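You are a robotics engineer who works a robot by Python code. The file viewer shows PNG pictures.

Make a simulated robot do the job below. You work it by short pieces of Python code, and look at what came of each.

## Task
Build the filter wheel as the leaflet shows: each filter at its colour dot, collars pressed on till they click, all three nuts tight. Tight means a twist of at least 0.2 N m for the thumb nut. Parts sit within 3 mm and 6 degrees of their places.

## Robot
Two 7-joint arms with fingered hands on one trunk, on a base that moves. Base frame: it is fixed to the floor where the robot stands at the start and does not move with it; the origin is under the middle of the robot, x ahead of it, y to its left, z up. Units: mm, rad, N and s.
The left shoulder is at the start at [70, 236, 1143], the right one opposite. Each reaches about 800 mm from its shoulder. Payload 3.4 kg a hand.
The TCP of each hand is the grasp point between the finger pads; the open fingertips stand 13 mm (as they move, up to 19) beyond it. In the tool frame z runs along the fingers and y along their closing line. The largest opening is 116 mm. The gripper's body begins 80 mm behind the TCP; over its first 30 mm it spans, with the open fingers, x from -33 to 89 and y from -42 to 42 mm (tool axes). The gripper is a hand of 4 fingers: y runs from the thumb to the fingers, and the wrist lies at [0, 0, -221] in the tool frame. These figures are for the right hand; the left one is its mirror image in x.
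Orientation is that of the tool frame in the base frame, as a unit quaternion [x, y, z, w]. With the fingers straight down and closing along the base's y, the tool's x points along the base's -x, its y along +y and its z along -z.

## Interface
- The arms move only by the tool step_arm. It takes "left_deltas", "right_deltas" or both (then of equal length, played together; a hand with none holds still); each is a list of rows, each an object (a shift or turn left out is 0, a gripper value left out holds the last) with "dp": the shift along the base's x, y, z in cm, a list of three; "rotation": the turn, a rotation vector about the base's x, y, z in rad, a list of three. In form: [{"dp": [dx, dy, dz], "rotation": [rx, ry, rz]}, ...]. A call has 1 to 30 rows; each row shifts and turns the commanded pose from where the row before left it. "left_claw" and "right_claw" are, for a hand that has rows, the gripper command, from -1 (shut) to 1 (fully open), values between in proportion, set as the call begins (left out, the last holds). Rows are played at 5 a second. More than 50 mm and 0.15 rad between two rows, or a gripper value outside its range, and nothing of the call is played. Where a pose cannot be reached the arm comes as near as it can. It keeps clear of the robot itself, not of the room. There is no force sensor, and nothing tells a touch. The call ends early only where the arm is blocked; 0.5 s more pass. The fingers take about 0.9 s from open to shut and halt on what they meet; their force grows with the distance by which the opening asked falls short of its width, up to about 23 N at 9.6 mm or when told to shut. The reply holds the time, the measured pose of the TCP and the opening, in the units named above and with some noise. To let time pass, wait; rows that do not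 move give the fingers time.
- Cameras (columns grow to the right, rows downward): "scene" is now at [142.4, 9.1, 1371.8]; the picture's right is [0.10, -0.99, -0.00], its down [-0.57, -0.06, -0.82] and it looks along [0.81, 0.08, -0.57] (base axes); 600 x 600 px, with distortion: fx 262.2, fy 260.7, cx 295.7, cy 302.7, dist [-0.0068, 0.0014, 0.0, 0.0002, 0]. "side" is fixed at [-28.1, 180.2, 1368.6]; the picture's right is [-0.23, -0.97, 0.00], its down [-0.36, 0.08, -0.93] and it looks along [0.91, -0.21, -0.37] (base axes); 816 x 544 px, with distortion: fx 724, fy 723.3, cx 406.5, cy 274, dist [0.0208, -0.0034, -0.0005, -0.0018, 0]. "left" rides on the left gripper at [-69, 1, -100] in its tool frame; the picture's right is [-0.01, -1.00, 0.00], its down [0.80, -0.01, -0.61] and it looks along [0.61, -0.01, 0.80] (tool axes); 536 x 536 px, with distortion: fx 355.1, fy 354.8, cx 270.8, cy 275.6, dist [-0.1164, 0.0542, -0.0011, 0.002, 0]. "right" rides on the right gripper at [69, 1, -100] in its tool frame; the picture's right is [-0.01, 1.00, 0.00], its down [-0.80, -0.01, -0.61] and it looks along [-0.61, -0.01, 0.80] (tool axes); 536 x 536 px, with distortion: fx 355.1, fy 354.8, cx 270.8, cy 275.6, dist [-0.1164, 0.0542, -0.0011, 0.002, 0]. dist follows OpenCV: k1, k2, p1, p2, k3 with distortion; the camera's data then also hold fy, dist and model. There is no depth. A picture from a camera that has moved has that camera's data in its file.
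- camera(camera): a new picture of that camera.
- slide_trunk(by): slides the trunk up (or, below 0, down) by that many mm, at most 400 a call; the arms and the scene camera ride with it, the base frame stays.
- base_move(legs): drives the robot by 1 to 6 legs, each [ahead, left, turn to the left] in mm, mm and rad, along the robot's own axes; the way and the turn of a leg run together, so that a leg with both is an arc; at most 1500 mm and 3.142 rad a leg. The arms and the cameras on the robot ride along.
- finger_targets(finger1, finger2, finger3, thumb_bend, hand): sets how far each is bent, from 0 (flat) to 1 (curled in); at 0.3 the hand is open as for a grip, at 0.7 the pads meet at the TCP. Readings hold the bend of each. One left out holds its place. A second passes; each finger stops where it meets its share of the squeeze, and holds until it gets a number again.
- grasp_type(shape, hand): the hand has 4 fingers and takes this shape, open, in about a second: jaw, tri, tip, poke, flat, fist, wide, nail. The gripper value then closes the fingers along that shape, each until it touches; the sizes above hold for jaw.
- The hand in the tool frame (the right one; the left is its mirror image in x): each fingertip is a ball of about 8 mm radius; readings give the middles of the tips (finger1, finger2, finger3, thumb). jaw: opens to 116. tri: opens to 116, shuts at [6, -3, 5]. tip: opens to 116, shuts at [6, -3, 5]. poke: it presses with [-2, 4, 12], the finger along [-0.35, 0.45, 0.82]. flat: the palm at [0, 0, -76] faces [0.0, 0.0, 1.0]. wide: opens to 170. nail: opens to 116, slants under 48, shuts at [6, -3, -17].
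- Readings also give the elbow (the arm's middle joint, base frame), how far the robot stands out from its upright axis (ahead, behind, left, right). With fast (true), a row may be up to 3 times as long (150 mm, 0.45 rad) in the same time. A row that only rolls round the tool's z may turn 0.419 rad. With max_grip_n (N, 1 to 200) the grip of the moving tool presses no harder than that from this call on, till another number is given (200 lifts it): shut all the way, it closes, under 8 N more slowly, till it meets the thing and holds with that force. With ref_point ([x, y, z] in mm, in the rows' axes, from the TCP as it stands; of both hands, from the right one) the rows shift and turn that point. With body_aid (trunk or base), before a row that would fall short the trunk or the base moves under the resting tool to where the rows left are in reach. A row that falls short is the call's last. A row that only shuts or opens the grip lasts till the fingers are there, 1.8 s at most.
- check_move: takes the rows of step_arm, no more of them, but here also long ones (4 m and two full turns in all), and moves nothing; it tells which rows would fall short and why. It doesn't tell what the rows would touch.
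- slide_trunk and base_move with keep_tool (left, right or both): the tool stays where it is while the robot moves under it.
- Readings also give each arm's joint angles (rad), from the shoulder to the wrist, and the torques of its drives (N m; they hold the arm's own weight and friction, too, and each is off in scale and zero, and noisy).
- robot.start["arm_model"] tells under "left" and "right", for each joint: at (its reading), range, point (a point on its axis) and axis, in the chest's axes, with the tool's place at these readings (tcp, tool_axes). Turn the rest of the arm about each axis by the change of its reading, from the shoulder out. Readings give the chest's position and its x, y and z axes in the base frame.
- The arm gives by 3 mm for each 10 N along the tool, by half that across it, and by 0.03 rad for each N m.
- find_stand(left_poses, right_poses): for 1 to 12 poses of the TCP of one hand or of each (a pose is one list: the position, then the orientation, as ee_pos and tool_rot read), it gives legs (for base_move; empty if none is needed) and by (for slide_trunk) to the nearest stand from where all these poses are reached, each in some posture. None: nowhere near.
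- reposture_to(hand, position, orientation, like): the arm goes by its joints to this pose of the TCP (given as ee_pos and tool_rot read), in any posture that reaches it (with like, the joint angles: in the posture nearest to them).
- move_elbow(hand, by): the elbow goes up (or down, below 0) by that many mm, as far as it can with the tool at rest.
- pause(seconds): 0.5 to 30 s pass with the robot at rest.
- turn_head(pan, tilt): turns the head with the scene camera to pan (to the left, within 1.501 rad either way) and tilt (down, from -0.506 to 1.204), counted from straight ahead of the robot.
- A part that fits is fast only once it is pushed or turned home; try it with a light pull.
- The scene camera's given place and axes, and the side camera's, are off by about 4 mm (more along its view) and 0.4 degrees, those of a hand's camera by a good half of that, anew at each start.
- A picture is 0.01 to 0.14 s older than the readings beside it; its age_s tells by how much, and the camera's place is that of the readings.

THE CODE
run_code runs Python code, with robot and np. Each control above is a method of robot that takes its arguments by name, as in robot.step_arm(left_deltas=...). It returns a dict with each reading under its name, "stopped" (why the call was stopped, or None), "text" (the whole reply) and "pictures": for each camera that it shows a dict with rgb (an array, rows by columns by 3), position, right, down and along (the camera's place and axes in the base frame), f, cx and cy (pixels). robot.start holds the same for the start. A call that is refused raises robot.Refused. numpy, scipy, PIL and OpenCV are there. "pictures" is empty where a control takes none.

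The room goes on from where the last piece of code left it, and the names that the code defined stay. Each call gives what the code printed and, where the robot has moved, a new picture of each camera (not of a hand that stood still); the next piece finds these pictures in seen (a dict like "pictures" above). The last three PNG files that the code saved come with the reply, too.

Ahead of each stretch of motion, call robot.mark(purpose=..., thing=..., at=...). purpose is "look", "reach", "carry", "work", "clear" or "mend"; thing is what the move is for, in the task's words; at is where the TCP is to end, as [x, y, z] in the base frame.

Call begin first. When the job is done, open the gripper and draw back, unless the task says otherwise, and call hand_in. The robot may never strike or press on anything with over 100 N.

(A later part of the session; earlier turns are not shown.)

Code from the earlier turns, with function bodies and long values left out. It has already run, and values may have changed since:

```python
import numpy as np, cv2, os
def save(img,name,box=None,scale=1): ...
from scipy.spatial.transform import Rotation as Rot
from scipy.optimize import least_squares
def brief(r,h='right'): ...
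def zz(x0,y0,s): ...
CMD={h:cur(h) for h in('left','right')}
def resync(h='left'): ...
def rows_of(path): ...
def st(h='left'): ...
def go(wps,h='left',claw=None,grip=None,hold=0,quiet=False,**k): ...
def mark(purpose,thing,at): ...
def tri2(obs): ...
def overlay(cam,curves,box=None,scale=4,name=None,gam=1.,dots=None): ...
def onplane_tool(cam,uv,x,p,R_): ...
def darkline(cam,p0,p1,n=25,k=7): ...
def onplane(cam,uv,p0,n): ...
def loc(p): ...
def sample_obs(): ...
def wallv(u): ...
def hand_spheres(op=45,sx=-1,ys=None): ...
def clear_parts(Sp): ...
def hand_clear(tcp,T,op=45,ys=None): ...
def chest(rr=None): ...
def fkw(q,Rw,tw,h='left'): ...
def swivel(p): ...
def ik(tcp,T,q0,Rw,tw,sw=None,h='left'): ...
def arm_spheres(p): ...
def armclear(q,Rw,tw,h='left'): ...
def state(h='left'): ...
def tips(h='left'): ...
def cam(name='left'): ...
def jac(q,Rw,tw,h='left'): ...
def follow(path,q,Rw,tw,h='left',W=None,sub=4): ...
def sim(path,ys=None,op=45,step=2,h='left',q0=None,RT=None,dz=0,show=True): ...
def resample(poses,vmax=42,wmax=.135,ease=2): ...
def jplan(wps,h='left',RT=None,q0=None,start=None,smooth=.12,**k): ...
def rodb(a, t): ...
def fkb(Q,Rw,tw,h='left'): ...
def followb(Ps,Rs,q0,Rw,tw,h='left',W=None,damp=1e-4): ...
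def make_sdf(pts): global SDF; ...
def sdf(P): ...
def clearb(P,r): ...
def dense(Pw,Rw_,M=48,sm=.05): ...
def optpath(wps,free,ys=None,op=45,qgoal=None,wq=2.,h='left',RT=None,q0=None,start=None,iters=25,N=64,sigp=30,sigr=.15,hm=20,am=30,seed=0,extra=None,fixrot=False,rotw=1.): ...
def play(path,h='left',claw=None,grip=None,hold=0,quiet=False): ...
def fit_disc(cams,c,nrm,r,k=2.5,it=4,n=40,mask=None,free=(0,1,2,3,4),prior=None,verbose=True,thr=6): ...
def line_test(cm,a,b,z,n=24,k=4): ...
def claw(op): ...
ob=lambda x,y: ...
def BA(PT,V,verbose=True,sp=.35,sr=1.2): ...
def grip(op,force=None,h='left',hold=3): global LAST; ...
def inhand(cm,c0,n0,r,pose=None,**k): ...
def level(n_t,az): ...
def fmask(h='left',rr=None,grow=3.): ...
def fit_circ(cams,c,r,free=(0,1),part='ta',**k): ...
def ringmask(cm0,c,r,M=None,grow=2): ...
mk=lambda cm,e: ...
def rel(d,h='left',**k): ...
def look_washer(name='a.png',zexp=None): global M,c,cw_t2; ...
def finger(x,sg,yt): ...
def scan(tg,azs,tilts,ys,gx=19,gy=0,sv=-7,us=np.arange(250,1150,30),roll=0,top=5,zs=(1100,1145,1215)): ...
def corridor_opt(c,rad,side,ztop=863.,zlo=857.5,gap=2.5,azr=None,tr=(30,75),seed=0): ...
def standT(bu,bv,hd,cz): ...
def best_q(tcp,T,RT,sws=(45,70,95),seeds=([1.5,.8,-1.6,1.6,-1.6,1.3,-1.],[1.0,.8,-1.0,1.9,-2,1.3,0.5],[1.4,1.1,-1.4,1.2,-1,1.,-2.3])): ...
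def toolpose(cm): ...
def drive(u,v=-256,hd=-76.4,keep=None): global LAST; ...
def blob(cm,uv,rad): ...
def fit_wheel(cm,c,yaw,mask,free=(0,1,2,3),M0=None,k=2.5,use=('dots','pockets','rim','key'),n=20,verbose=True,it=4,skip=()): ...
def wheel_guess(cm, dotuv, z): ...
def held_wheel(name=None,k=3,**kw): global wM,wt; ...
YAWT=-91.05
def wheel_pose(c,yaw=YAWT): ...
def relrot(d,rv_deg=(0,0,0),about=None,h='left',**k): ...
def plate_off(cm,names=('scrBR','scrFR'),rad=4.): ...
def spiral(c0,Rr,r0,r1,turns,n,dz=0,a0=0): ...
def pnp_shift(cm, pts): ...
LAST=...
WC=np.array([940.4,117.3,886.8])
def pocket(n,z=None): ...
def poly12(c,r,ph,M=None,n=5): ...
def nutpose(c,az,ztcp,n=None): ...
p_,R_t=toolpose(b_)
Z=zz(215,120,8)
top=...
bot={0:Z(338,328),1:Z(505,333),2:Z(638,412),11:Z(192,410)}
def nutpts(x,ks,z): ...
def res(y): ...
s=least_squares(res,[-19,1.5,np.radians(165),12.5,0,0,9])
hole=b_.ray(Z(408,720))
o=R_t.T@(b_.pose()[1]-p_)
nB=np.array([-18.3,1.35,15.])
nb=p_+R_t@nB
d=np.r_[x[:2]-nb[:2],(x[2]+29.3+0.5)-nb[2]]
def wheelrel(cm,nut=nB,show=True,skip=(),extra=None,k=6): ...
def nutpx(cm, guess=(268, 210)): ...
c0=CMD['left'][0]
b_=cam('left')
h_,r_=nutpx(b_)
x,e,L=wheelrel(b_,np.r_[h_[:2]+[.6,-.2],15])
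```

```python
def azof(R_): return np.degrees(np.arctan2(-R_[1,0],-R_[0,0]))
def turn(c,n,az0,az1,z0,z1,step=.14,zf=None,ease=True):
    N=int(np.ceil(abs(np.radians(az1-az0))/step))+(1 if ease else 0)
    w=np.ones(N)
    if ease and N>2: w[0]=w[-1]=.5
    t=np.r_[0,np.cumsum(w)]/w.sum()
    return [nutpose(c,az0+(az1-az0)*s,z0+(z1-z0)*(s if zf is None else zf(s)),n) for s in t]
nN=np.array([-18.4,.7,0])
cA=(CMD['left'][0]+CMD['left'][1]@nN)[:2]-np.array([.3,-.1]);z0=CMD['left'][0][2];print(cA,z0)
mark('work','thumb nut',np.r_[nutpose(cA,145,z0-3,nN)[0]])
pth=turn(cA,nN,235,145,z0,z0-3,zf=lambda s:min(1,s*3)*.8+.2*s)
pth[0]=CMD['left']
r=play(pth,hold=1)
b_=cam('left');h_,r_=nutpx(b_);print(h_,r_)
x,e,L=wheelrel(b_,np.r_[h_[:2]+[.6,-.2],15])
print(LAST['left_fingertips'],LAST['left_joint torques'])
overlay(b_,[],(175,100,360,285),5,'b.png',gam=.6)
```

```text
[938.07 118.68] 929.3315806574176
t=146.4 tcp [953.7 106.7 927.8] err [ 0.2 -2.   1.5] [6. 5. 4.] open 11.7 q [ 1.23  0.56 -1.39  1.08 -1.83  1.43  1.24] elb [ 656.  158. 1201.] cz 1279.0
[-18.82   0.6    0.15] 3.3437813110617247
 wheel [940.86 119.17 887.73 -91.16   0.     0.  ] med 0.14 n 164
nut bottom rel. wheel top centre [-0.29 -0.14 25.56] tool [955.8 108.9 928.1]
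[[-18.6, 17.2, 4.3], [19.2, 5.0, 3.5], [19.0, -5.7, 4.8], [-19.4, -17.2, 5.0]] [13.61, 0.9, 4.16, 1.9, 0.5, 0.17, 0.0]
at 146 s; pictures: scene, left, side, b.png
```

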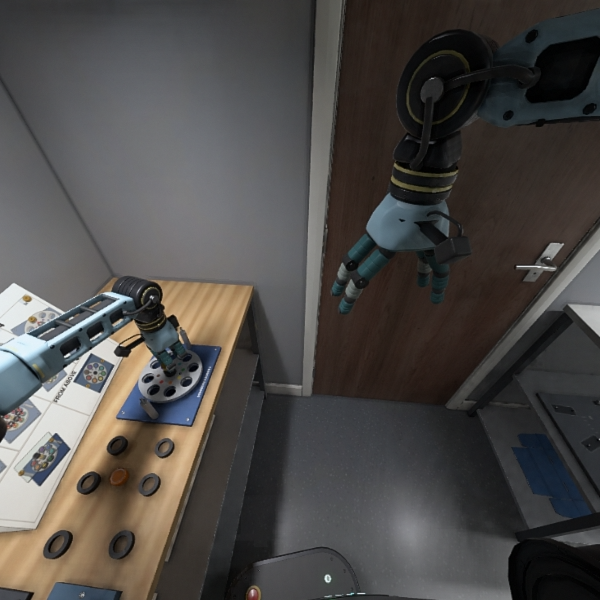

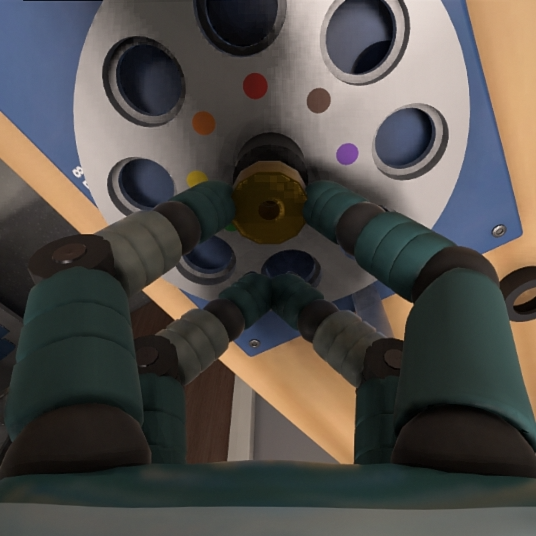

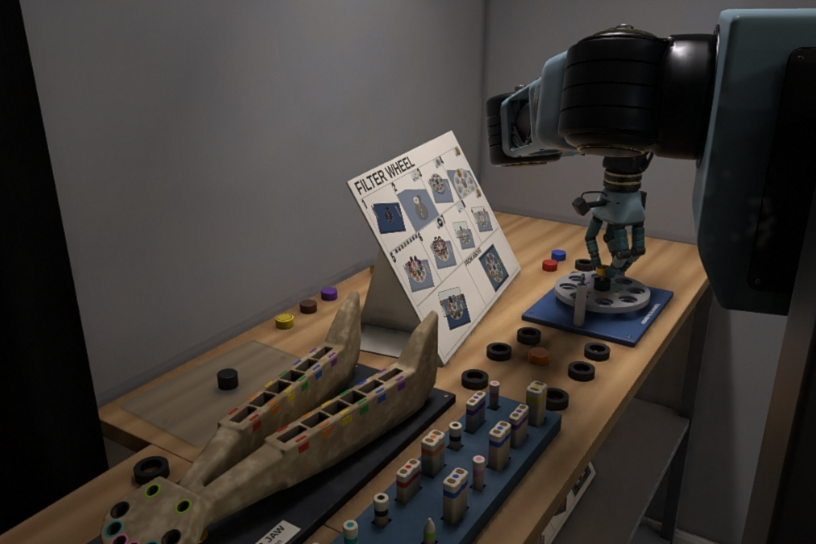

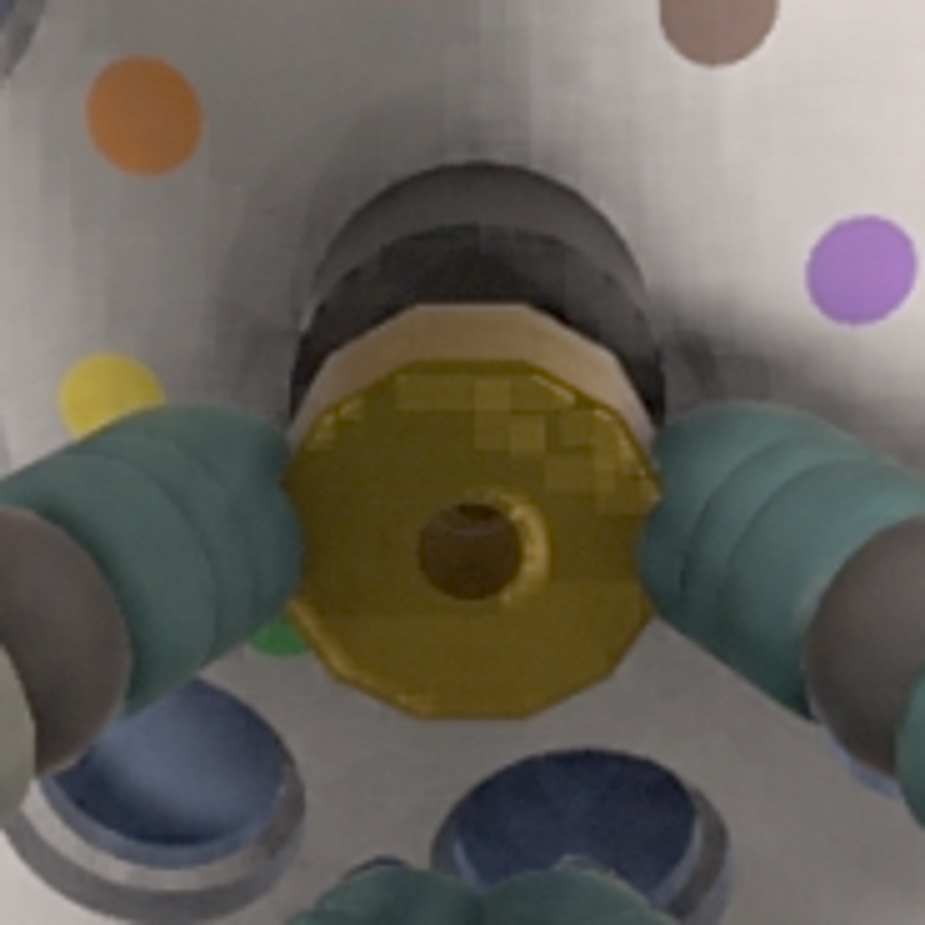

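```python
z1=CMD['left'][0][2]
pth=turn(cA,nN,145,-88,z1,z1-2.2,step=.145)
mark('work','thumb nut',pth[-1][0])
r=play(pth,hold=1)
b_=cam('left');h_,r_=nutpx(b_);print(h_,r_)
x,e,L=wheelrel(b_,np.r_[h_[:2]+[.6,-.2],15])
print(LAST['left_fingertips'],LAST['left_joint torques'])
overlay(b_,[],(175,100,360,285),5,'b.png',gam=.6)
```

```text
t=154.2 tcp [936.  136.7 924. ] err [-0.8 -0.4 -0.1] [6. 9. 9.] open 11.3 q [ 1.3   0.66 -1.54  1.13 -1.72  1.36 -2.85] elb [ 640.  180. 1214.] cz 1278.4
[-19.06   1.18  -0.1 ] 3.2600546015295913
 wheel [939.12 118.91 887.11 -91.02   0.     0.  ] med 0.12 n 172
nut bottom rel. wheel top centre [-0.46  0.37 22.83] tool [937.  137.6 925. ]
[[-18.8, 19.0, 5.0], [19.2, 5.0, 3.5], [19.0, -5.7, 4.8], [-19.1, -15.7, 5.1]] [14.13, 1.03, 5.0, 0.59, -0.04, 0.02, 0.11]
at 154 s; pictures: scene, left, side, b.png
```

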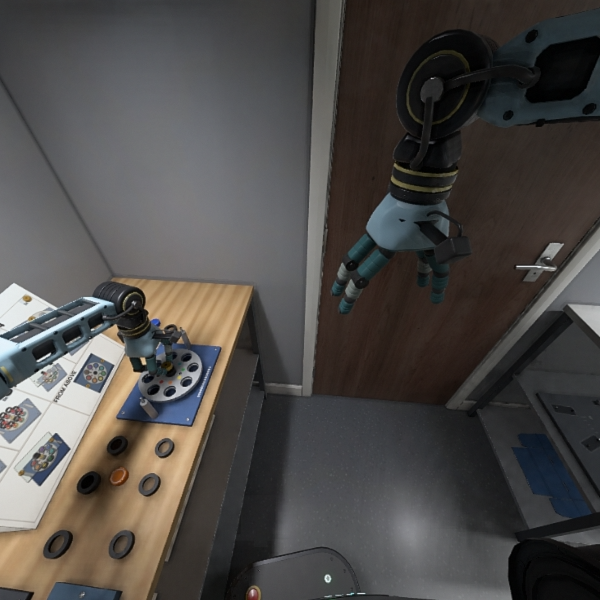

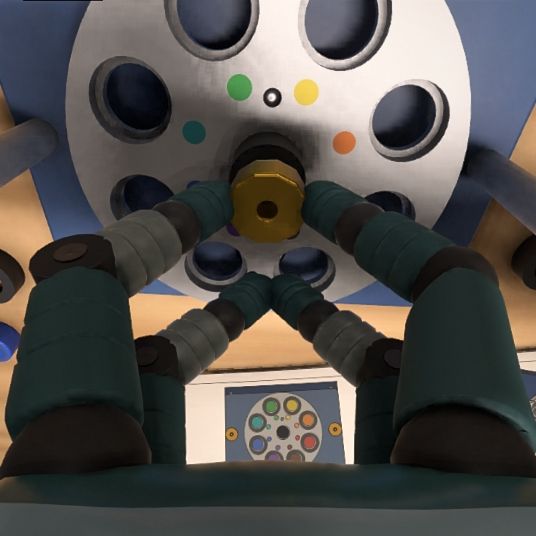

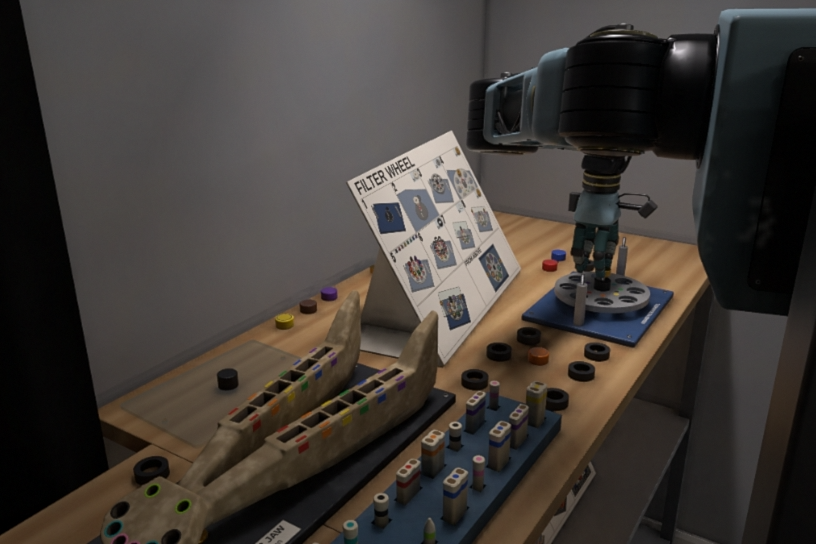

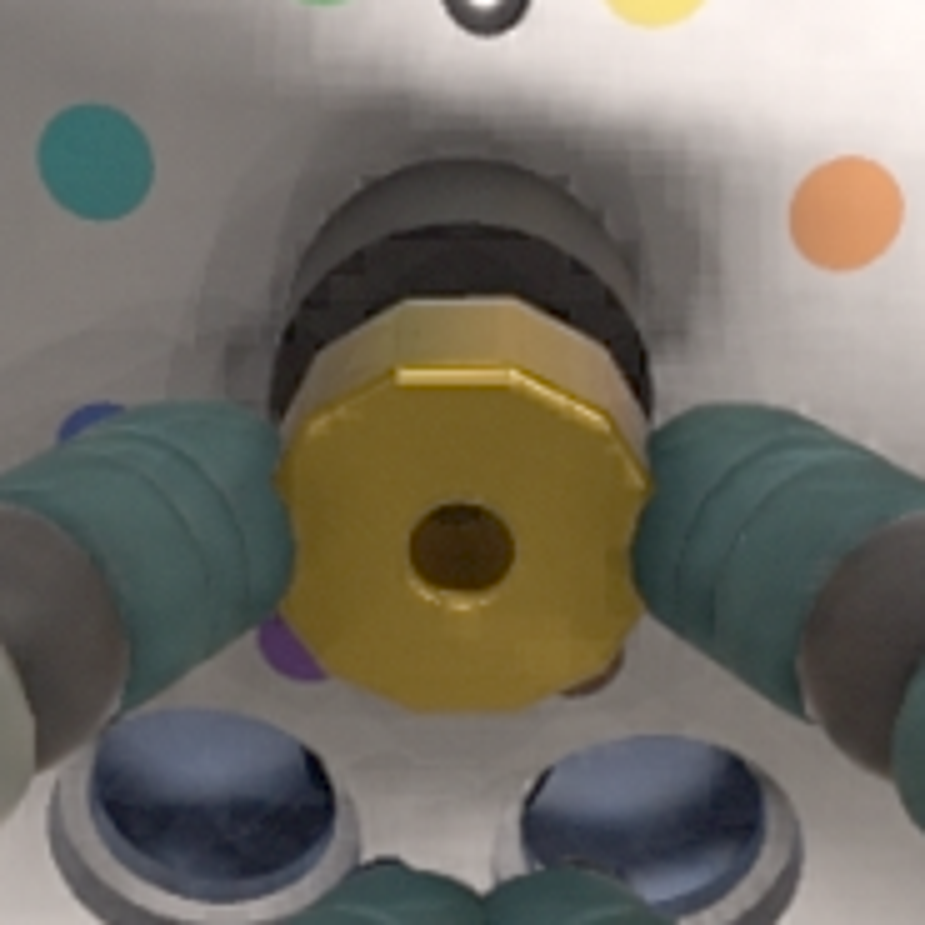

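```python
def play2(path,h='left',claw=None,grip=None,hold=0,fast=False,quiet=False):
    global LAST
    rows=rows_of(path)+[{'dp':[0,0,0]}]*hold
    nchunk=int(np.ceil(len(rows)/30));sz=int(np.ceil(len(rows)/nchunk))
    for i in range(0,len(rows),sz):
        kw={h+'_deltas':rows[i:i+sz]}
        if fast: kw['fast']=True
        if claw is not None and i==0: kw[h+'_claw']=float(claw)
        if grip is not None and i==0: kw['max_grip_n']=grip
        LAST=robot.step_arm(**kw)
        if LAST['stopped']:
            print('STOPPED',LAST['stopped']);resync(h);brief(LAST,h);return LAST
    CMD[h]=path[-1]
    if not quiet: st(h)
    return LAST
def nutz(cm,x,guess=None,zg=None):
    c=np.r_[x[:2],x[2]+zg];xx=fit_circ([cm],c,3.25,free=(0,1,3),k=3.5,verbose=False)
    uv=cm.proj(xx[:3])[0];d=cm.ray(uv);o=cm.pose()[1]
    s=((x[:2]-o[:2])@d[:2])/(d[:2]@d[:2]);P=o+s*d
    return round(P[2]-x[2],2),(P[:2]-x[:2]).round(2),round(xx[3],2)
print('nut top above wheel',nutz(b_,x,zg=37.8))
z2=CMD['left'][0][2]
back=turn(cA,nN,-88,243,z2,z2,step=.36)
mark('work','thumb nut',back[-1][0])
grip(44,hold=2)
if min(abs(LAST['left_fingertips'][0][1]),abs(LAST['left_fingertips'][3][1]))<25: grip(44,hold=2)
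b2=cam('left');x,e,L=wheelrel(b2);print('free nut',nutz(b2,x,zg=37.8))
overlay(b2,[],(175,100,360,285),5,'a.png',gam=.6)
```

```text
nut top above wheel (np.float64(37.37), array([-0.16, -0.01]), np.float64(3.26))
t=155.5 tcp [936.7 134.3 924.8] err [-0.  -2.8  0.7] [6. 9. 9.] open 43.6 q [ 1.3   0.65 -1.54  1.13 -1.72  1.36 -2.85] elb [ 640.  180. 1214.] cz 1278.4
[[-19.1, 30.1, 4.1], [20.0, 30.2, 4.5], [19.1, -30.4, 4.2], [-18.6, -29.9, 5.2]] [0.55, 0.55, 0.55, 0.55]
 wheel [939.7  117.81 887.93 -91.01   0.     0.  ] med 0.12 n 190
nut bottom rel. wheel top centre [ 0.12 -0.16 22.06] tool [937.7 135.8 925. ]
free nut (np.float64(34.28), array([0.31, 0.01]), np.float64(3.24))
at 156 s; pictures: scene, left, side, a.png
```

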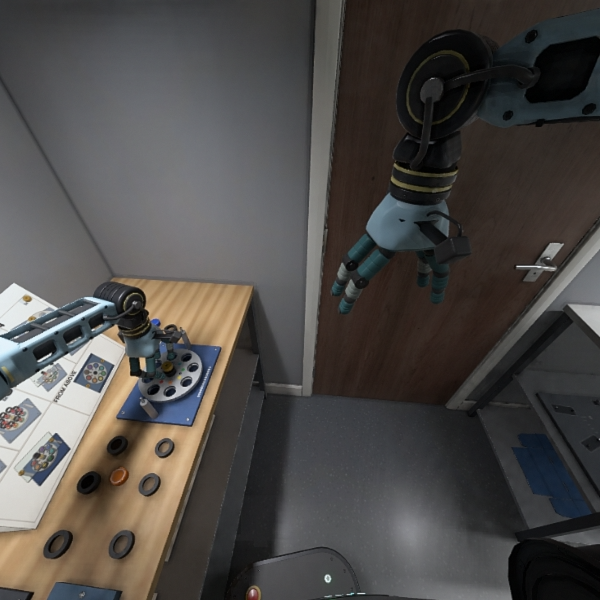

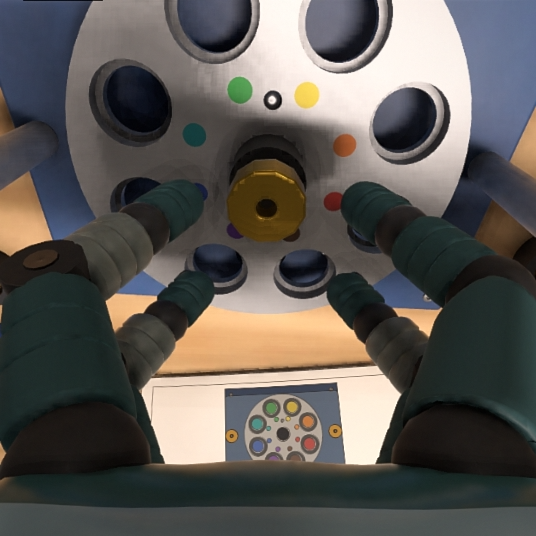

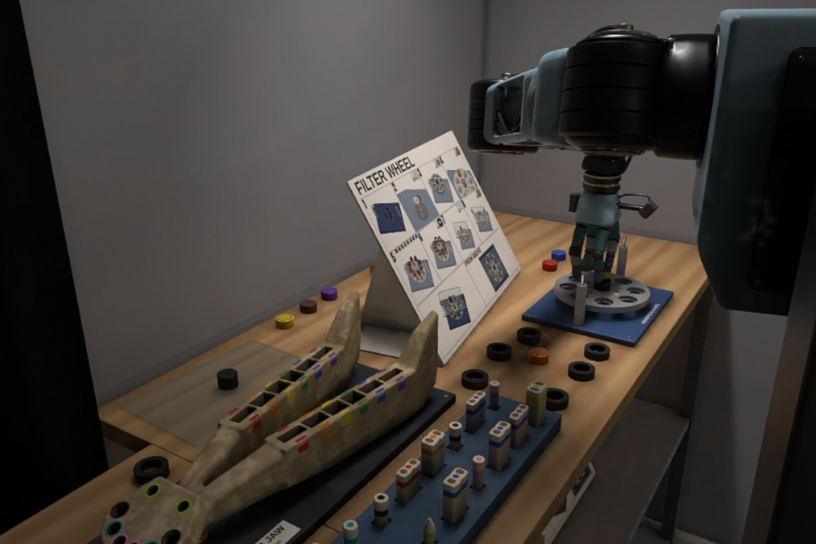

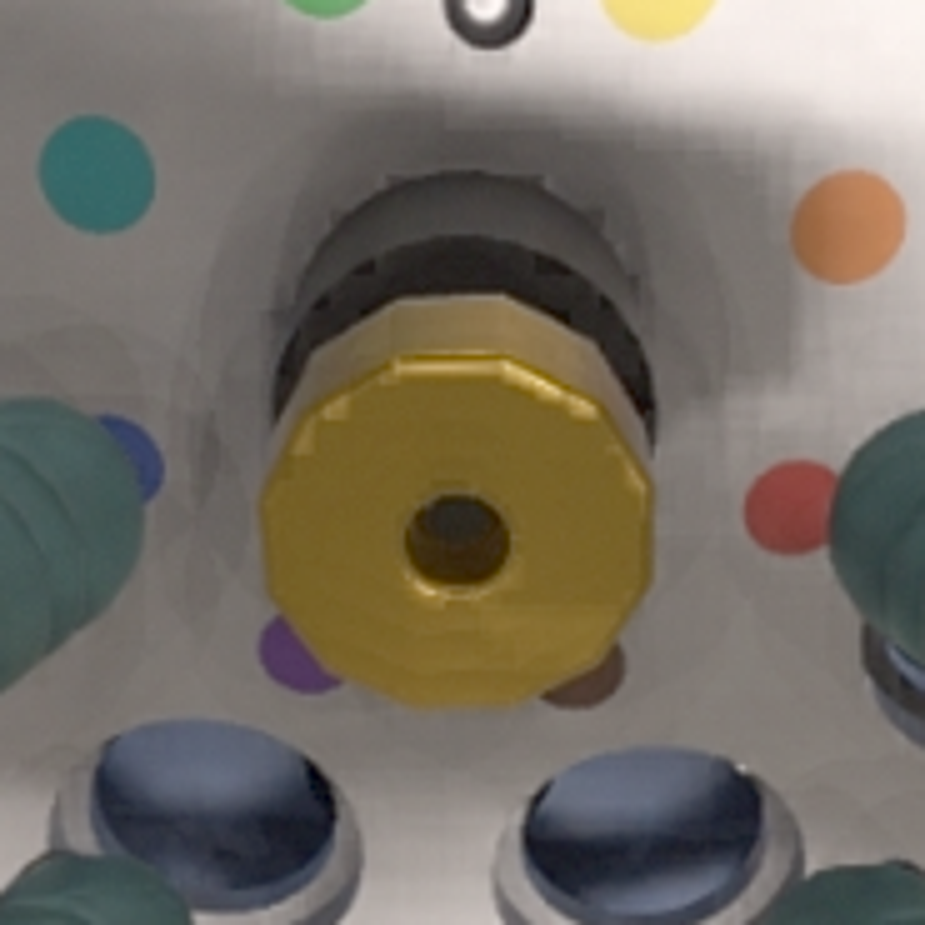

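```python
cA2=cA+np.array([-.1,.1]);nN=np.array([-18.8,.8,0])
back=turn(cA2,nN,-88,243,z2,z2-3.2,step=.36);back[0]=CMD['left']
play2(back,fast=True,hold=1)
b2=cam('left');x,e,L=wheelrel(b2,np.r_[nN[:2],0]);print('free nut',nutz(b2,x,zg=34.3))
overlay(b2,[],(175,100,360,285),5,'a.png',gam=.6)
```

```text
t=159.6 tcp [945.7 135.9 921.5] err [-0.1 -0.   0.6] [-0.  3.  7.] open 43.7 q [ 1.16  0.6  -1.27  1.07 -1.9   1.46  2.87] elb [ 644.  162. 1188.] cz 1277.1
 wheel [939.43 117.65 887.98 -91.08   0.     0.  ] med 0.13 n 207
nut bottom rel. wheel top centre [-0.64  0.03 34.4 ] tool [946.5 134.9 922.3]
free nut (np.float64(34.39), array([ 0.17, -0.09]), np.float64(3.34))
at 160 s; pictures: scene, left, side, a.png
```

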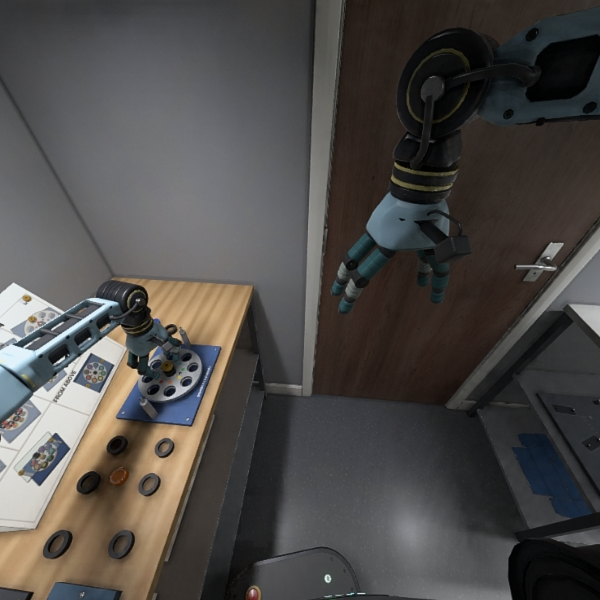

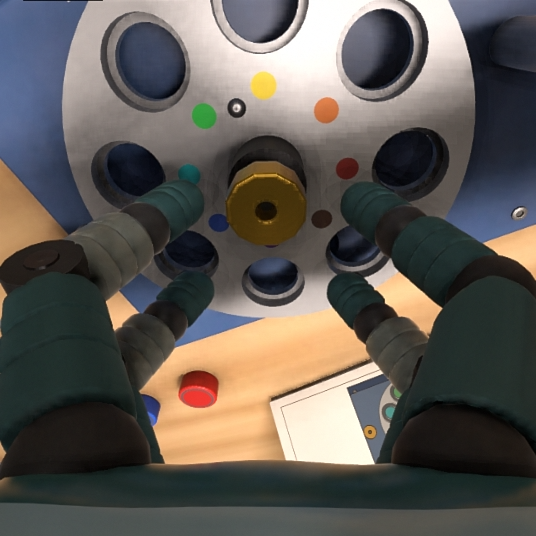

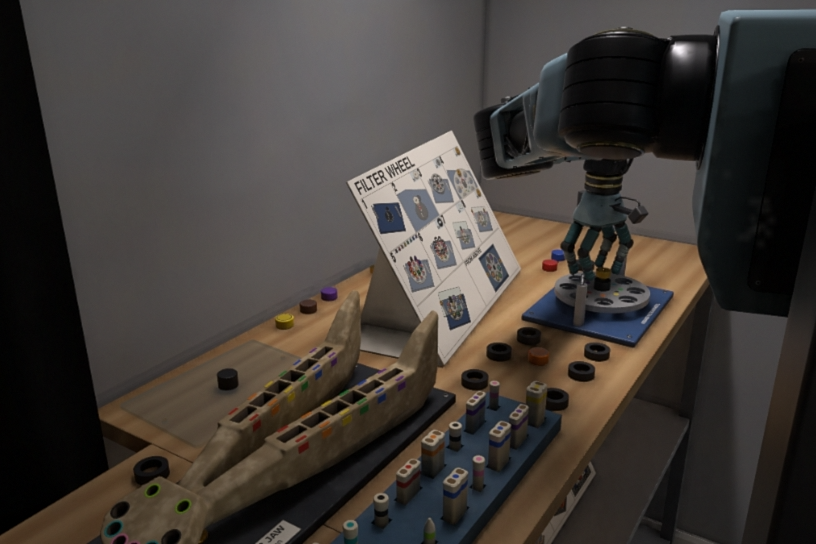

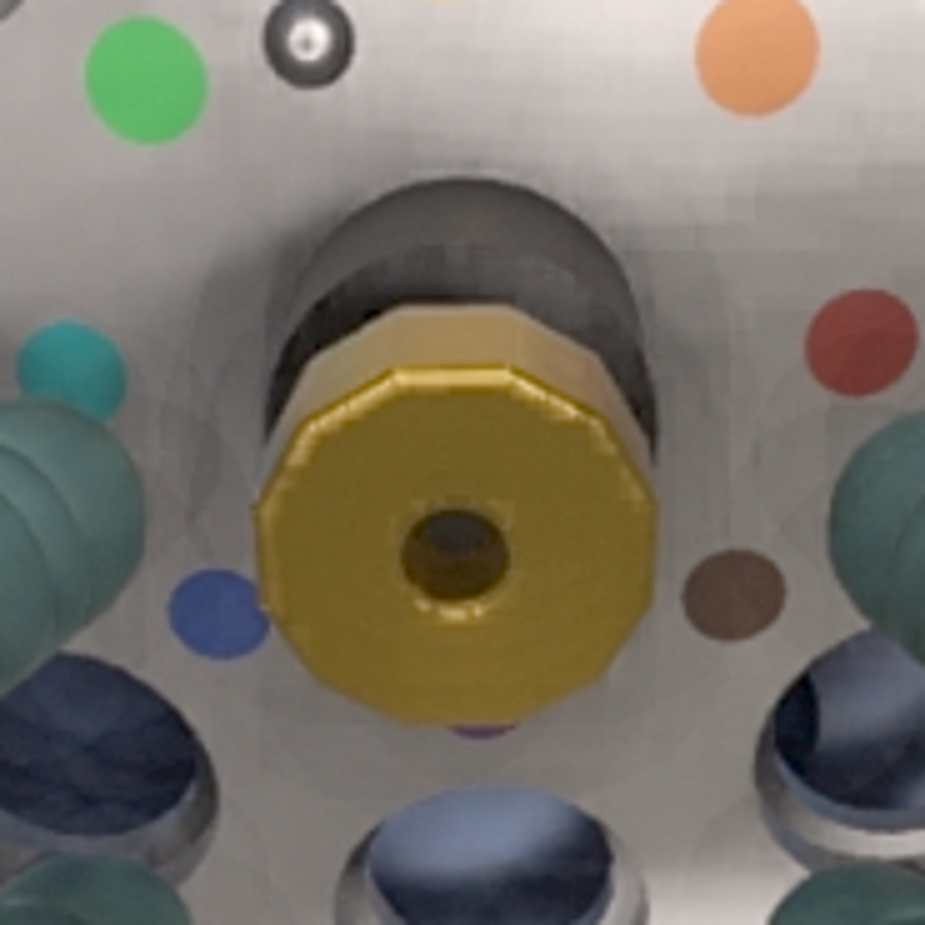

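```python
def tq(n=6,h='left'):
    T=[]
    for i in range(n):
        c=robot.camera(camera='left');T.append(c[h+'_joint torques']) if h+'_joint torques' in c else None
    return np.mean(T,0).round(3) if T else None
grip(0,14,hold=2)
print(tq())
z3=CMD['left'][0][2];nN=np.array([-18.8,.3,0]);cA3=(CMD['left'][0]+CMD['left'][1]@nN)[:2]+[.3,-.1];print(cA3)
pth=turn(cA3,nN,243,80,z3,z3-1.8,step=.22,zf=lambda s:min(1,s*5)*.6+.4*s);pth[0]=CMD['left']
mark('work','thumb nut',pth[-1][0])
play2(pth,fast=True)
print(LAST['left_fingertips'],LAST['left_joint torques'],tq())
b2=cam('left');x,e,L=wheelrel(b2,np.r_[nN[:2],0]);print('nut',nutz(b2,x,zg=33.5))
overlay(b2,[],(175,100,360,285),5,'a.png',gam=.6)
```

```text
t=161.4 tcp [945.8 136.4 921.9] err [0.  0.5 1. ] [-2.  1.  3.] open 13.1 q [ 1.16  0.6  -1.27  1.06 -1.9   1.46  2.87] elb [ 644.  162. 1188.] cz 1277.1
[[-19.3, 23.2, 5.4], [19.8, 6.1, 5.3], [19.2, -7.7, 4.8], [-18.9, -19.1, 5.1]] [0.6, 0.71, 0.7, 0.63]
None
[937.83 118.9 ]
t=164.9 tcp [935.8  97.9 919.7] err [ 0.9 -2.4  0.6] [ 2. -5.  0.] open 12.7 q [ 1.22  0.63 -1.44  1.22 -1.81  1.4   0.17] elb [ 643.  173. 1202.] cz 1277.6
[[-18.6, 17.5, 4.2], [17.9, 3.9, 5.2], [18.5, -6.3, 4.9], [-19.0, -15.4, 4.1]] [12.74, 1.68, 3.87, 0.21, 0.04, 0.86, 0.0] None
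 wheel [939.58 117.97 887.84 -91.07   0.     0.  ] med 0.11 n 160
nut bottom rel. wheel top centre [ 0.5   0.12 32.82] tool [937.1  99.5 920.6]
nut (np.float64(33.2), array([ 0.23, -0.04]), np.float64(3.44))
at 165 s; pictures: scene, left, side, a.png
```

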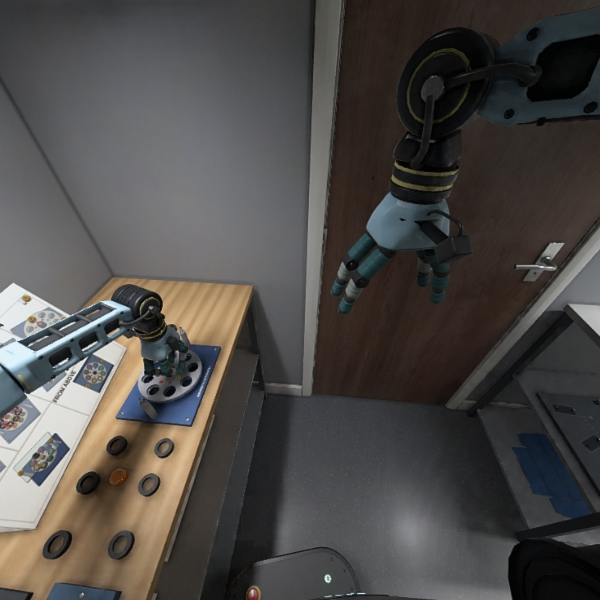

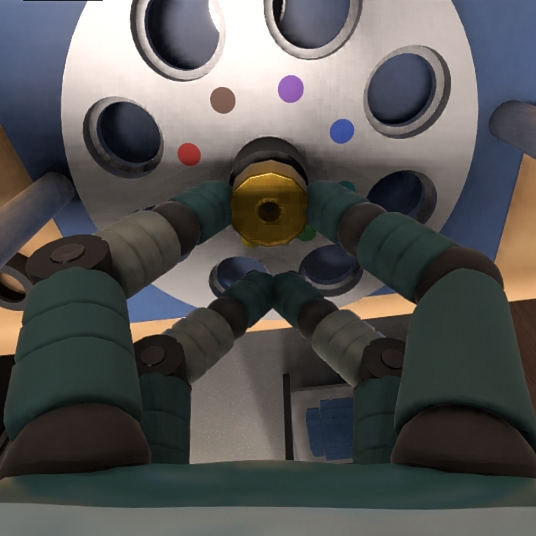

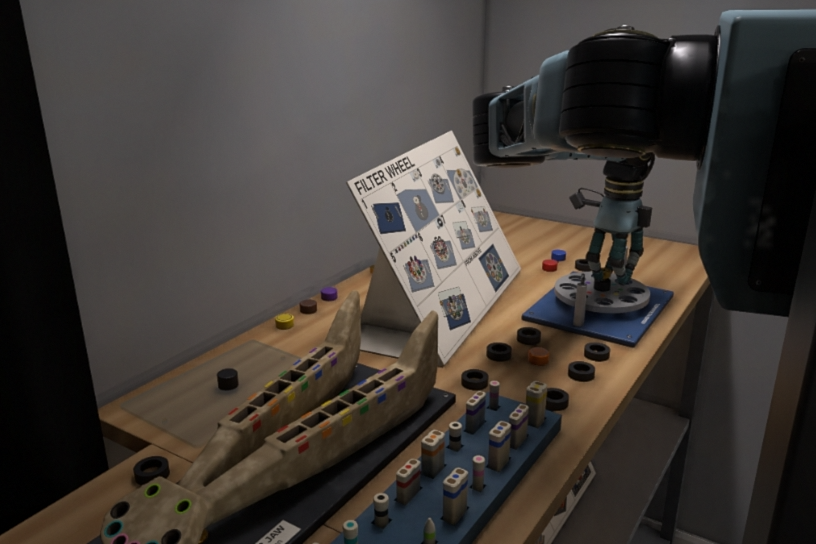

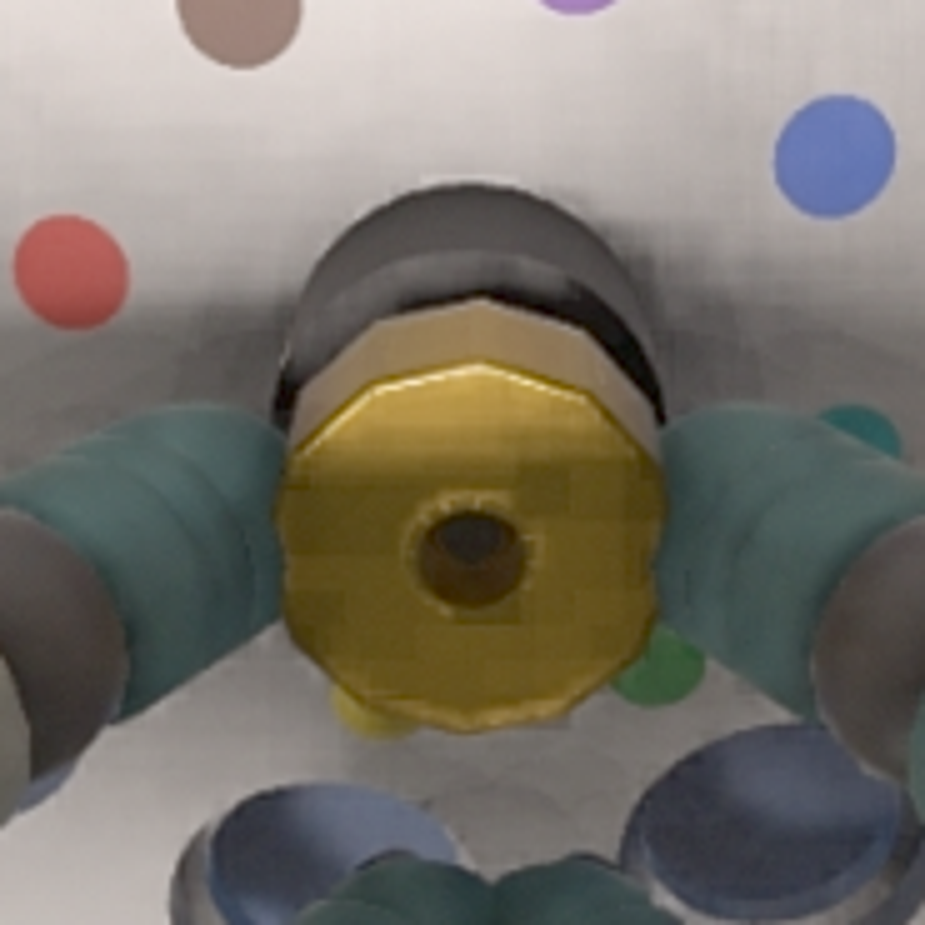

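```python
z4=CMD['left'][0][2]
pth=turn(cA3,nN,80,-88,z4,z4-.9,step=.2);pth[0]=CMD['left']
mark('work','thumb nut',pth[-1][0])
play2(pth,fast=True)
print(LAST['left_fingertips'],LAST['left_joint torques'])
b2=cam('left');x,e,L=wheelrel(b2,np.r_[nN[:2],0]);print('nut',nutz(b2,x,zg=32.5))
overlay(b2,[],(175,100,360,285),5,'a.png',gam=.6)
```

```text
t=168.6 tcp [936.8 136.5 918.7] err [-0.1 -1.2  0.5] [-2.  7.  2.] open 12.7 q [ 1.29  0.65 -1.53  1.11 -1.71  1.35 -2.87] elb [ 645.  178. 1212.] cz 1277.6
[[-18.7, 19.8, 4.0], [17.9, 3.9, 5.2], [18.5, -6.3, 4.9], [-19.0, -15.4, 4.1]] [13.23, 1.17, 4.18, 0.06, -0.32, 0.15, -0.02]
 wheel [939.87 116.97 887.7  -91.08   0.     0.  ] med 0.12 n 168
nut bottom rel. wheel top centre [-0.6   0.47 31.74] tool [938.3 136.2 919.4]
nut (np.float64(33.36), array([0.3 , 0.01]), np.float64(3.39))
at 169 s; pictures: scene, left, side, a.png
```

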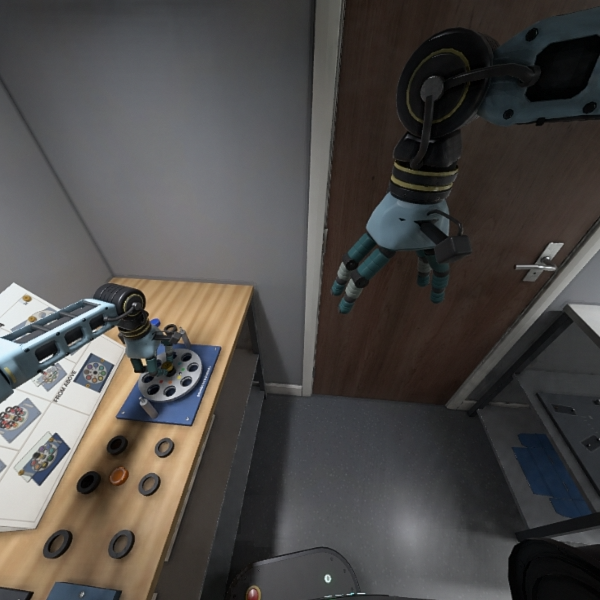

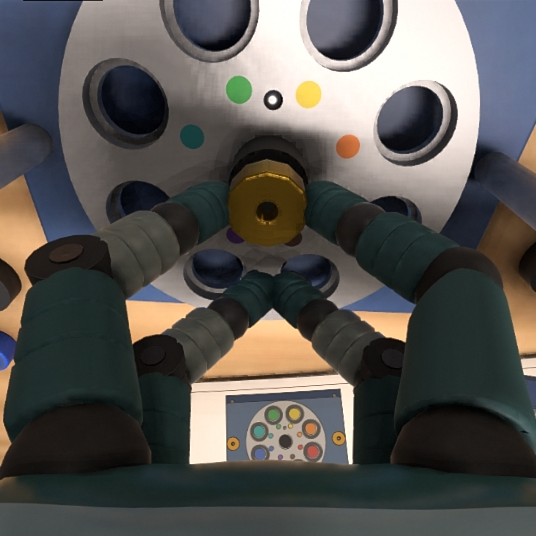

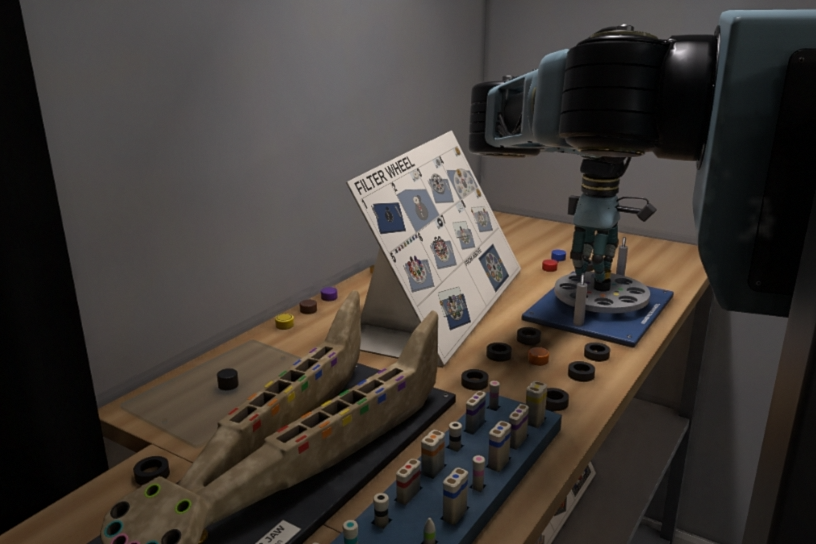

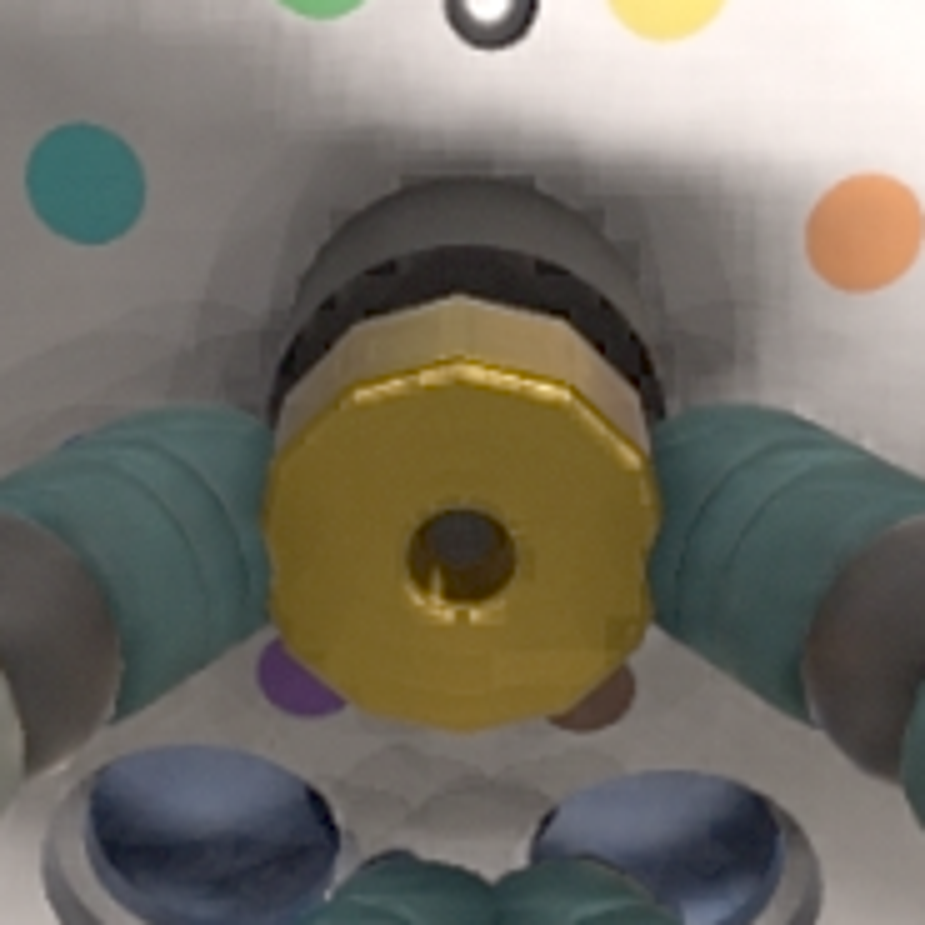

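```python
def ytips(h='left'): return np.array(LAST[h+'_fingertips'])[:,1]
def openw(op,h='left',n=2,tol=3):
    global LAST
    for i in range(4):
        LAST=robot.step_arm(**{h+'_deltas':[{'dp':[0,0,0]}]*(n if i==0 else 1),h+'_claw':float(claw(op))})
        if np.abs(np.abs(ytips(h))-(op/2+8)).max()<tol: break
    print('open',i,ytips(h),LAST['clock'])
def closew(force,h='left',n=4):
    global LAST
    LAST=robot.step_arm(**{h+'_deltas':[{'dp':[0,0,0]}]*n,h+'_claw':-1.,'max_grip_n':force})
    print('closed',ytips(h),LAST['clock'])
z5=CMD['left'][0][2]
openw(42)
b2=cam('left');x,e,L=wheelrel(b2,np.r_[nN[:2],0]);print('free nut',nutz(b2,x,zg=33))
I1=overlay(b2,[],(215,150,320,255),5,gam=.6)
back=turn(cA3,nN,-88,243,z5,z5+.6,step=.38);back[0]=CMD['left']
mark('work','thumb nut',back[-1][0])
play2(back,fast=True)
b2=cam('left');x,e,L=wheelrel(b2,np.r_[nN[:2],0]);print('free nut',nutz(b2,x,zg=33))
I2=overlay(b2,[],(215,150,320,255),5,gam=.6)
closew(16,n=5)
b2=cam('left');I3=overlay(b2,[],(215,150,320,255),5,gam=.6)
z6=CMD['left'][0][2]
pth=turn(cA3,nN,243,-88,z6,z6-1.3,step=.21);pth[0]=CMD['left']
mark('work','thumb nut',pth[-1][0])
play2(pth,fast=True)
print(LAST['left_fingertips'],LAST['left_joint torques'])
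b2=cam('left');x,e,L=wheelrel(b2,np.r_[nN[:2],0]);print('nut',nutz(b2,x,zg=32))
I4=overlay(b2,[],(215,150,320,255),5,gam=.6)
save(np.vstack([np.hstack([I1,I2]),np.hstack([I3,I4])]),'a.png')
```

```text
open 0 [ 28.9  29.7 -29.5 -29. ] 169.9
 wheel [938.29 117.78 887.86 -91.18   0.     0.  ] med 0.12 n 184
nut bottom rel. wheel top centre [-0.35  0.77 30.92] tool [936.9 137.3 918.8]
free nut (np.float64(33.16), array([0.34, 0.01]), np.float64(3.34))
t=174.0 tcp [946.  134.6 918.3] err [-0.1 -1.2 -0.5] [-1.  6.  7.] open 40.7 q [ 1.16  0.59 -1.28  1.05 -1.89  1.46  2.87] elb [ 645.  165. 1186.] cz 1275.1
 wheel [939.51 118.26 886.68 -91.09   0.     0.  ] med 0.14 n 202
nut bottom rel. wheel top centre [-0.62 -0.12 30.74] tool [947.  135.1 917.4]
free nut (np.float64(33.36), array([ 0.22, -0.11]), np.float64(3.35))
closed [ 20.4   6.9  -5.1 -18.3] 176.2
t=183.1 tcp [938.8 137.1 918.1] err [ 1.9 -0.6  0.6] [5. 7. 2.] open 13.2 q [ 1.29  0.65 -1.55  1.11 -1.71  1.35 -2.86] elb [ 643.  179. 1216.] cz 1278.0
[[-18.5, 18.1, 4.4], [18.7, 4.9, 3.5], [19.0, -5.1, 4.4], [-18.4, -16.9, 3.7]] [16.96, 1.16, 6.1, 0.87, 0.26, 0.15, -0.02]
 wheel [940.07 118.57 887.49 -91.15   0.     0.  ] med 0.12 n 170
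nut bottom rel. wheel top centre [ 0.13  0.05 30.01] tool [939.2 137.4 917.6]
nut (np.float64(32.36), array([0.32, 0.01]), np.float64(3.38))
at 183 s; pictures: scene, side, a.png
```

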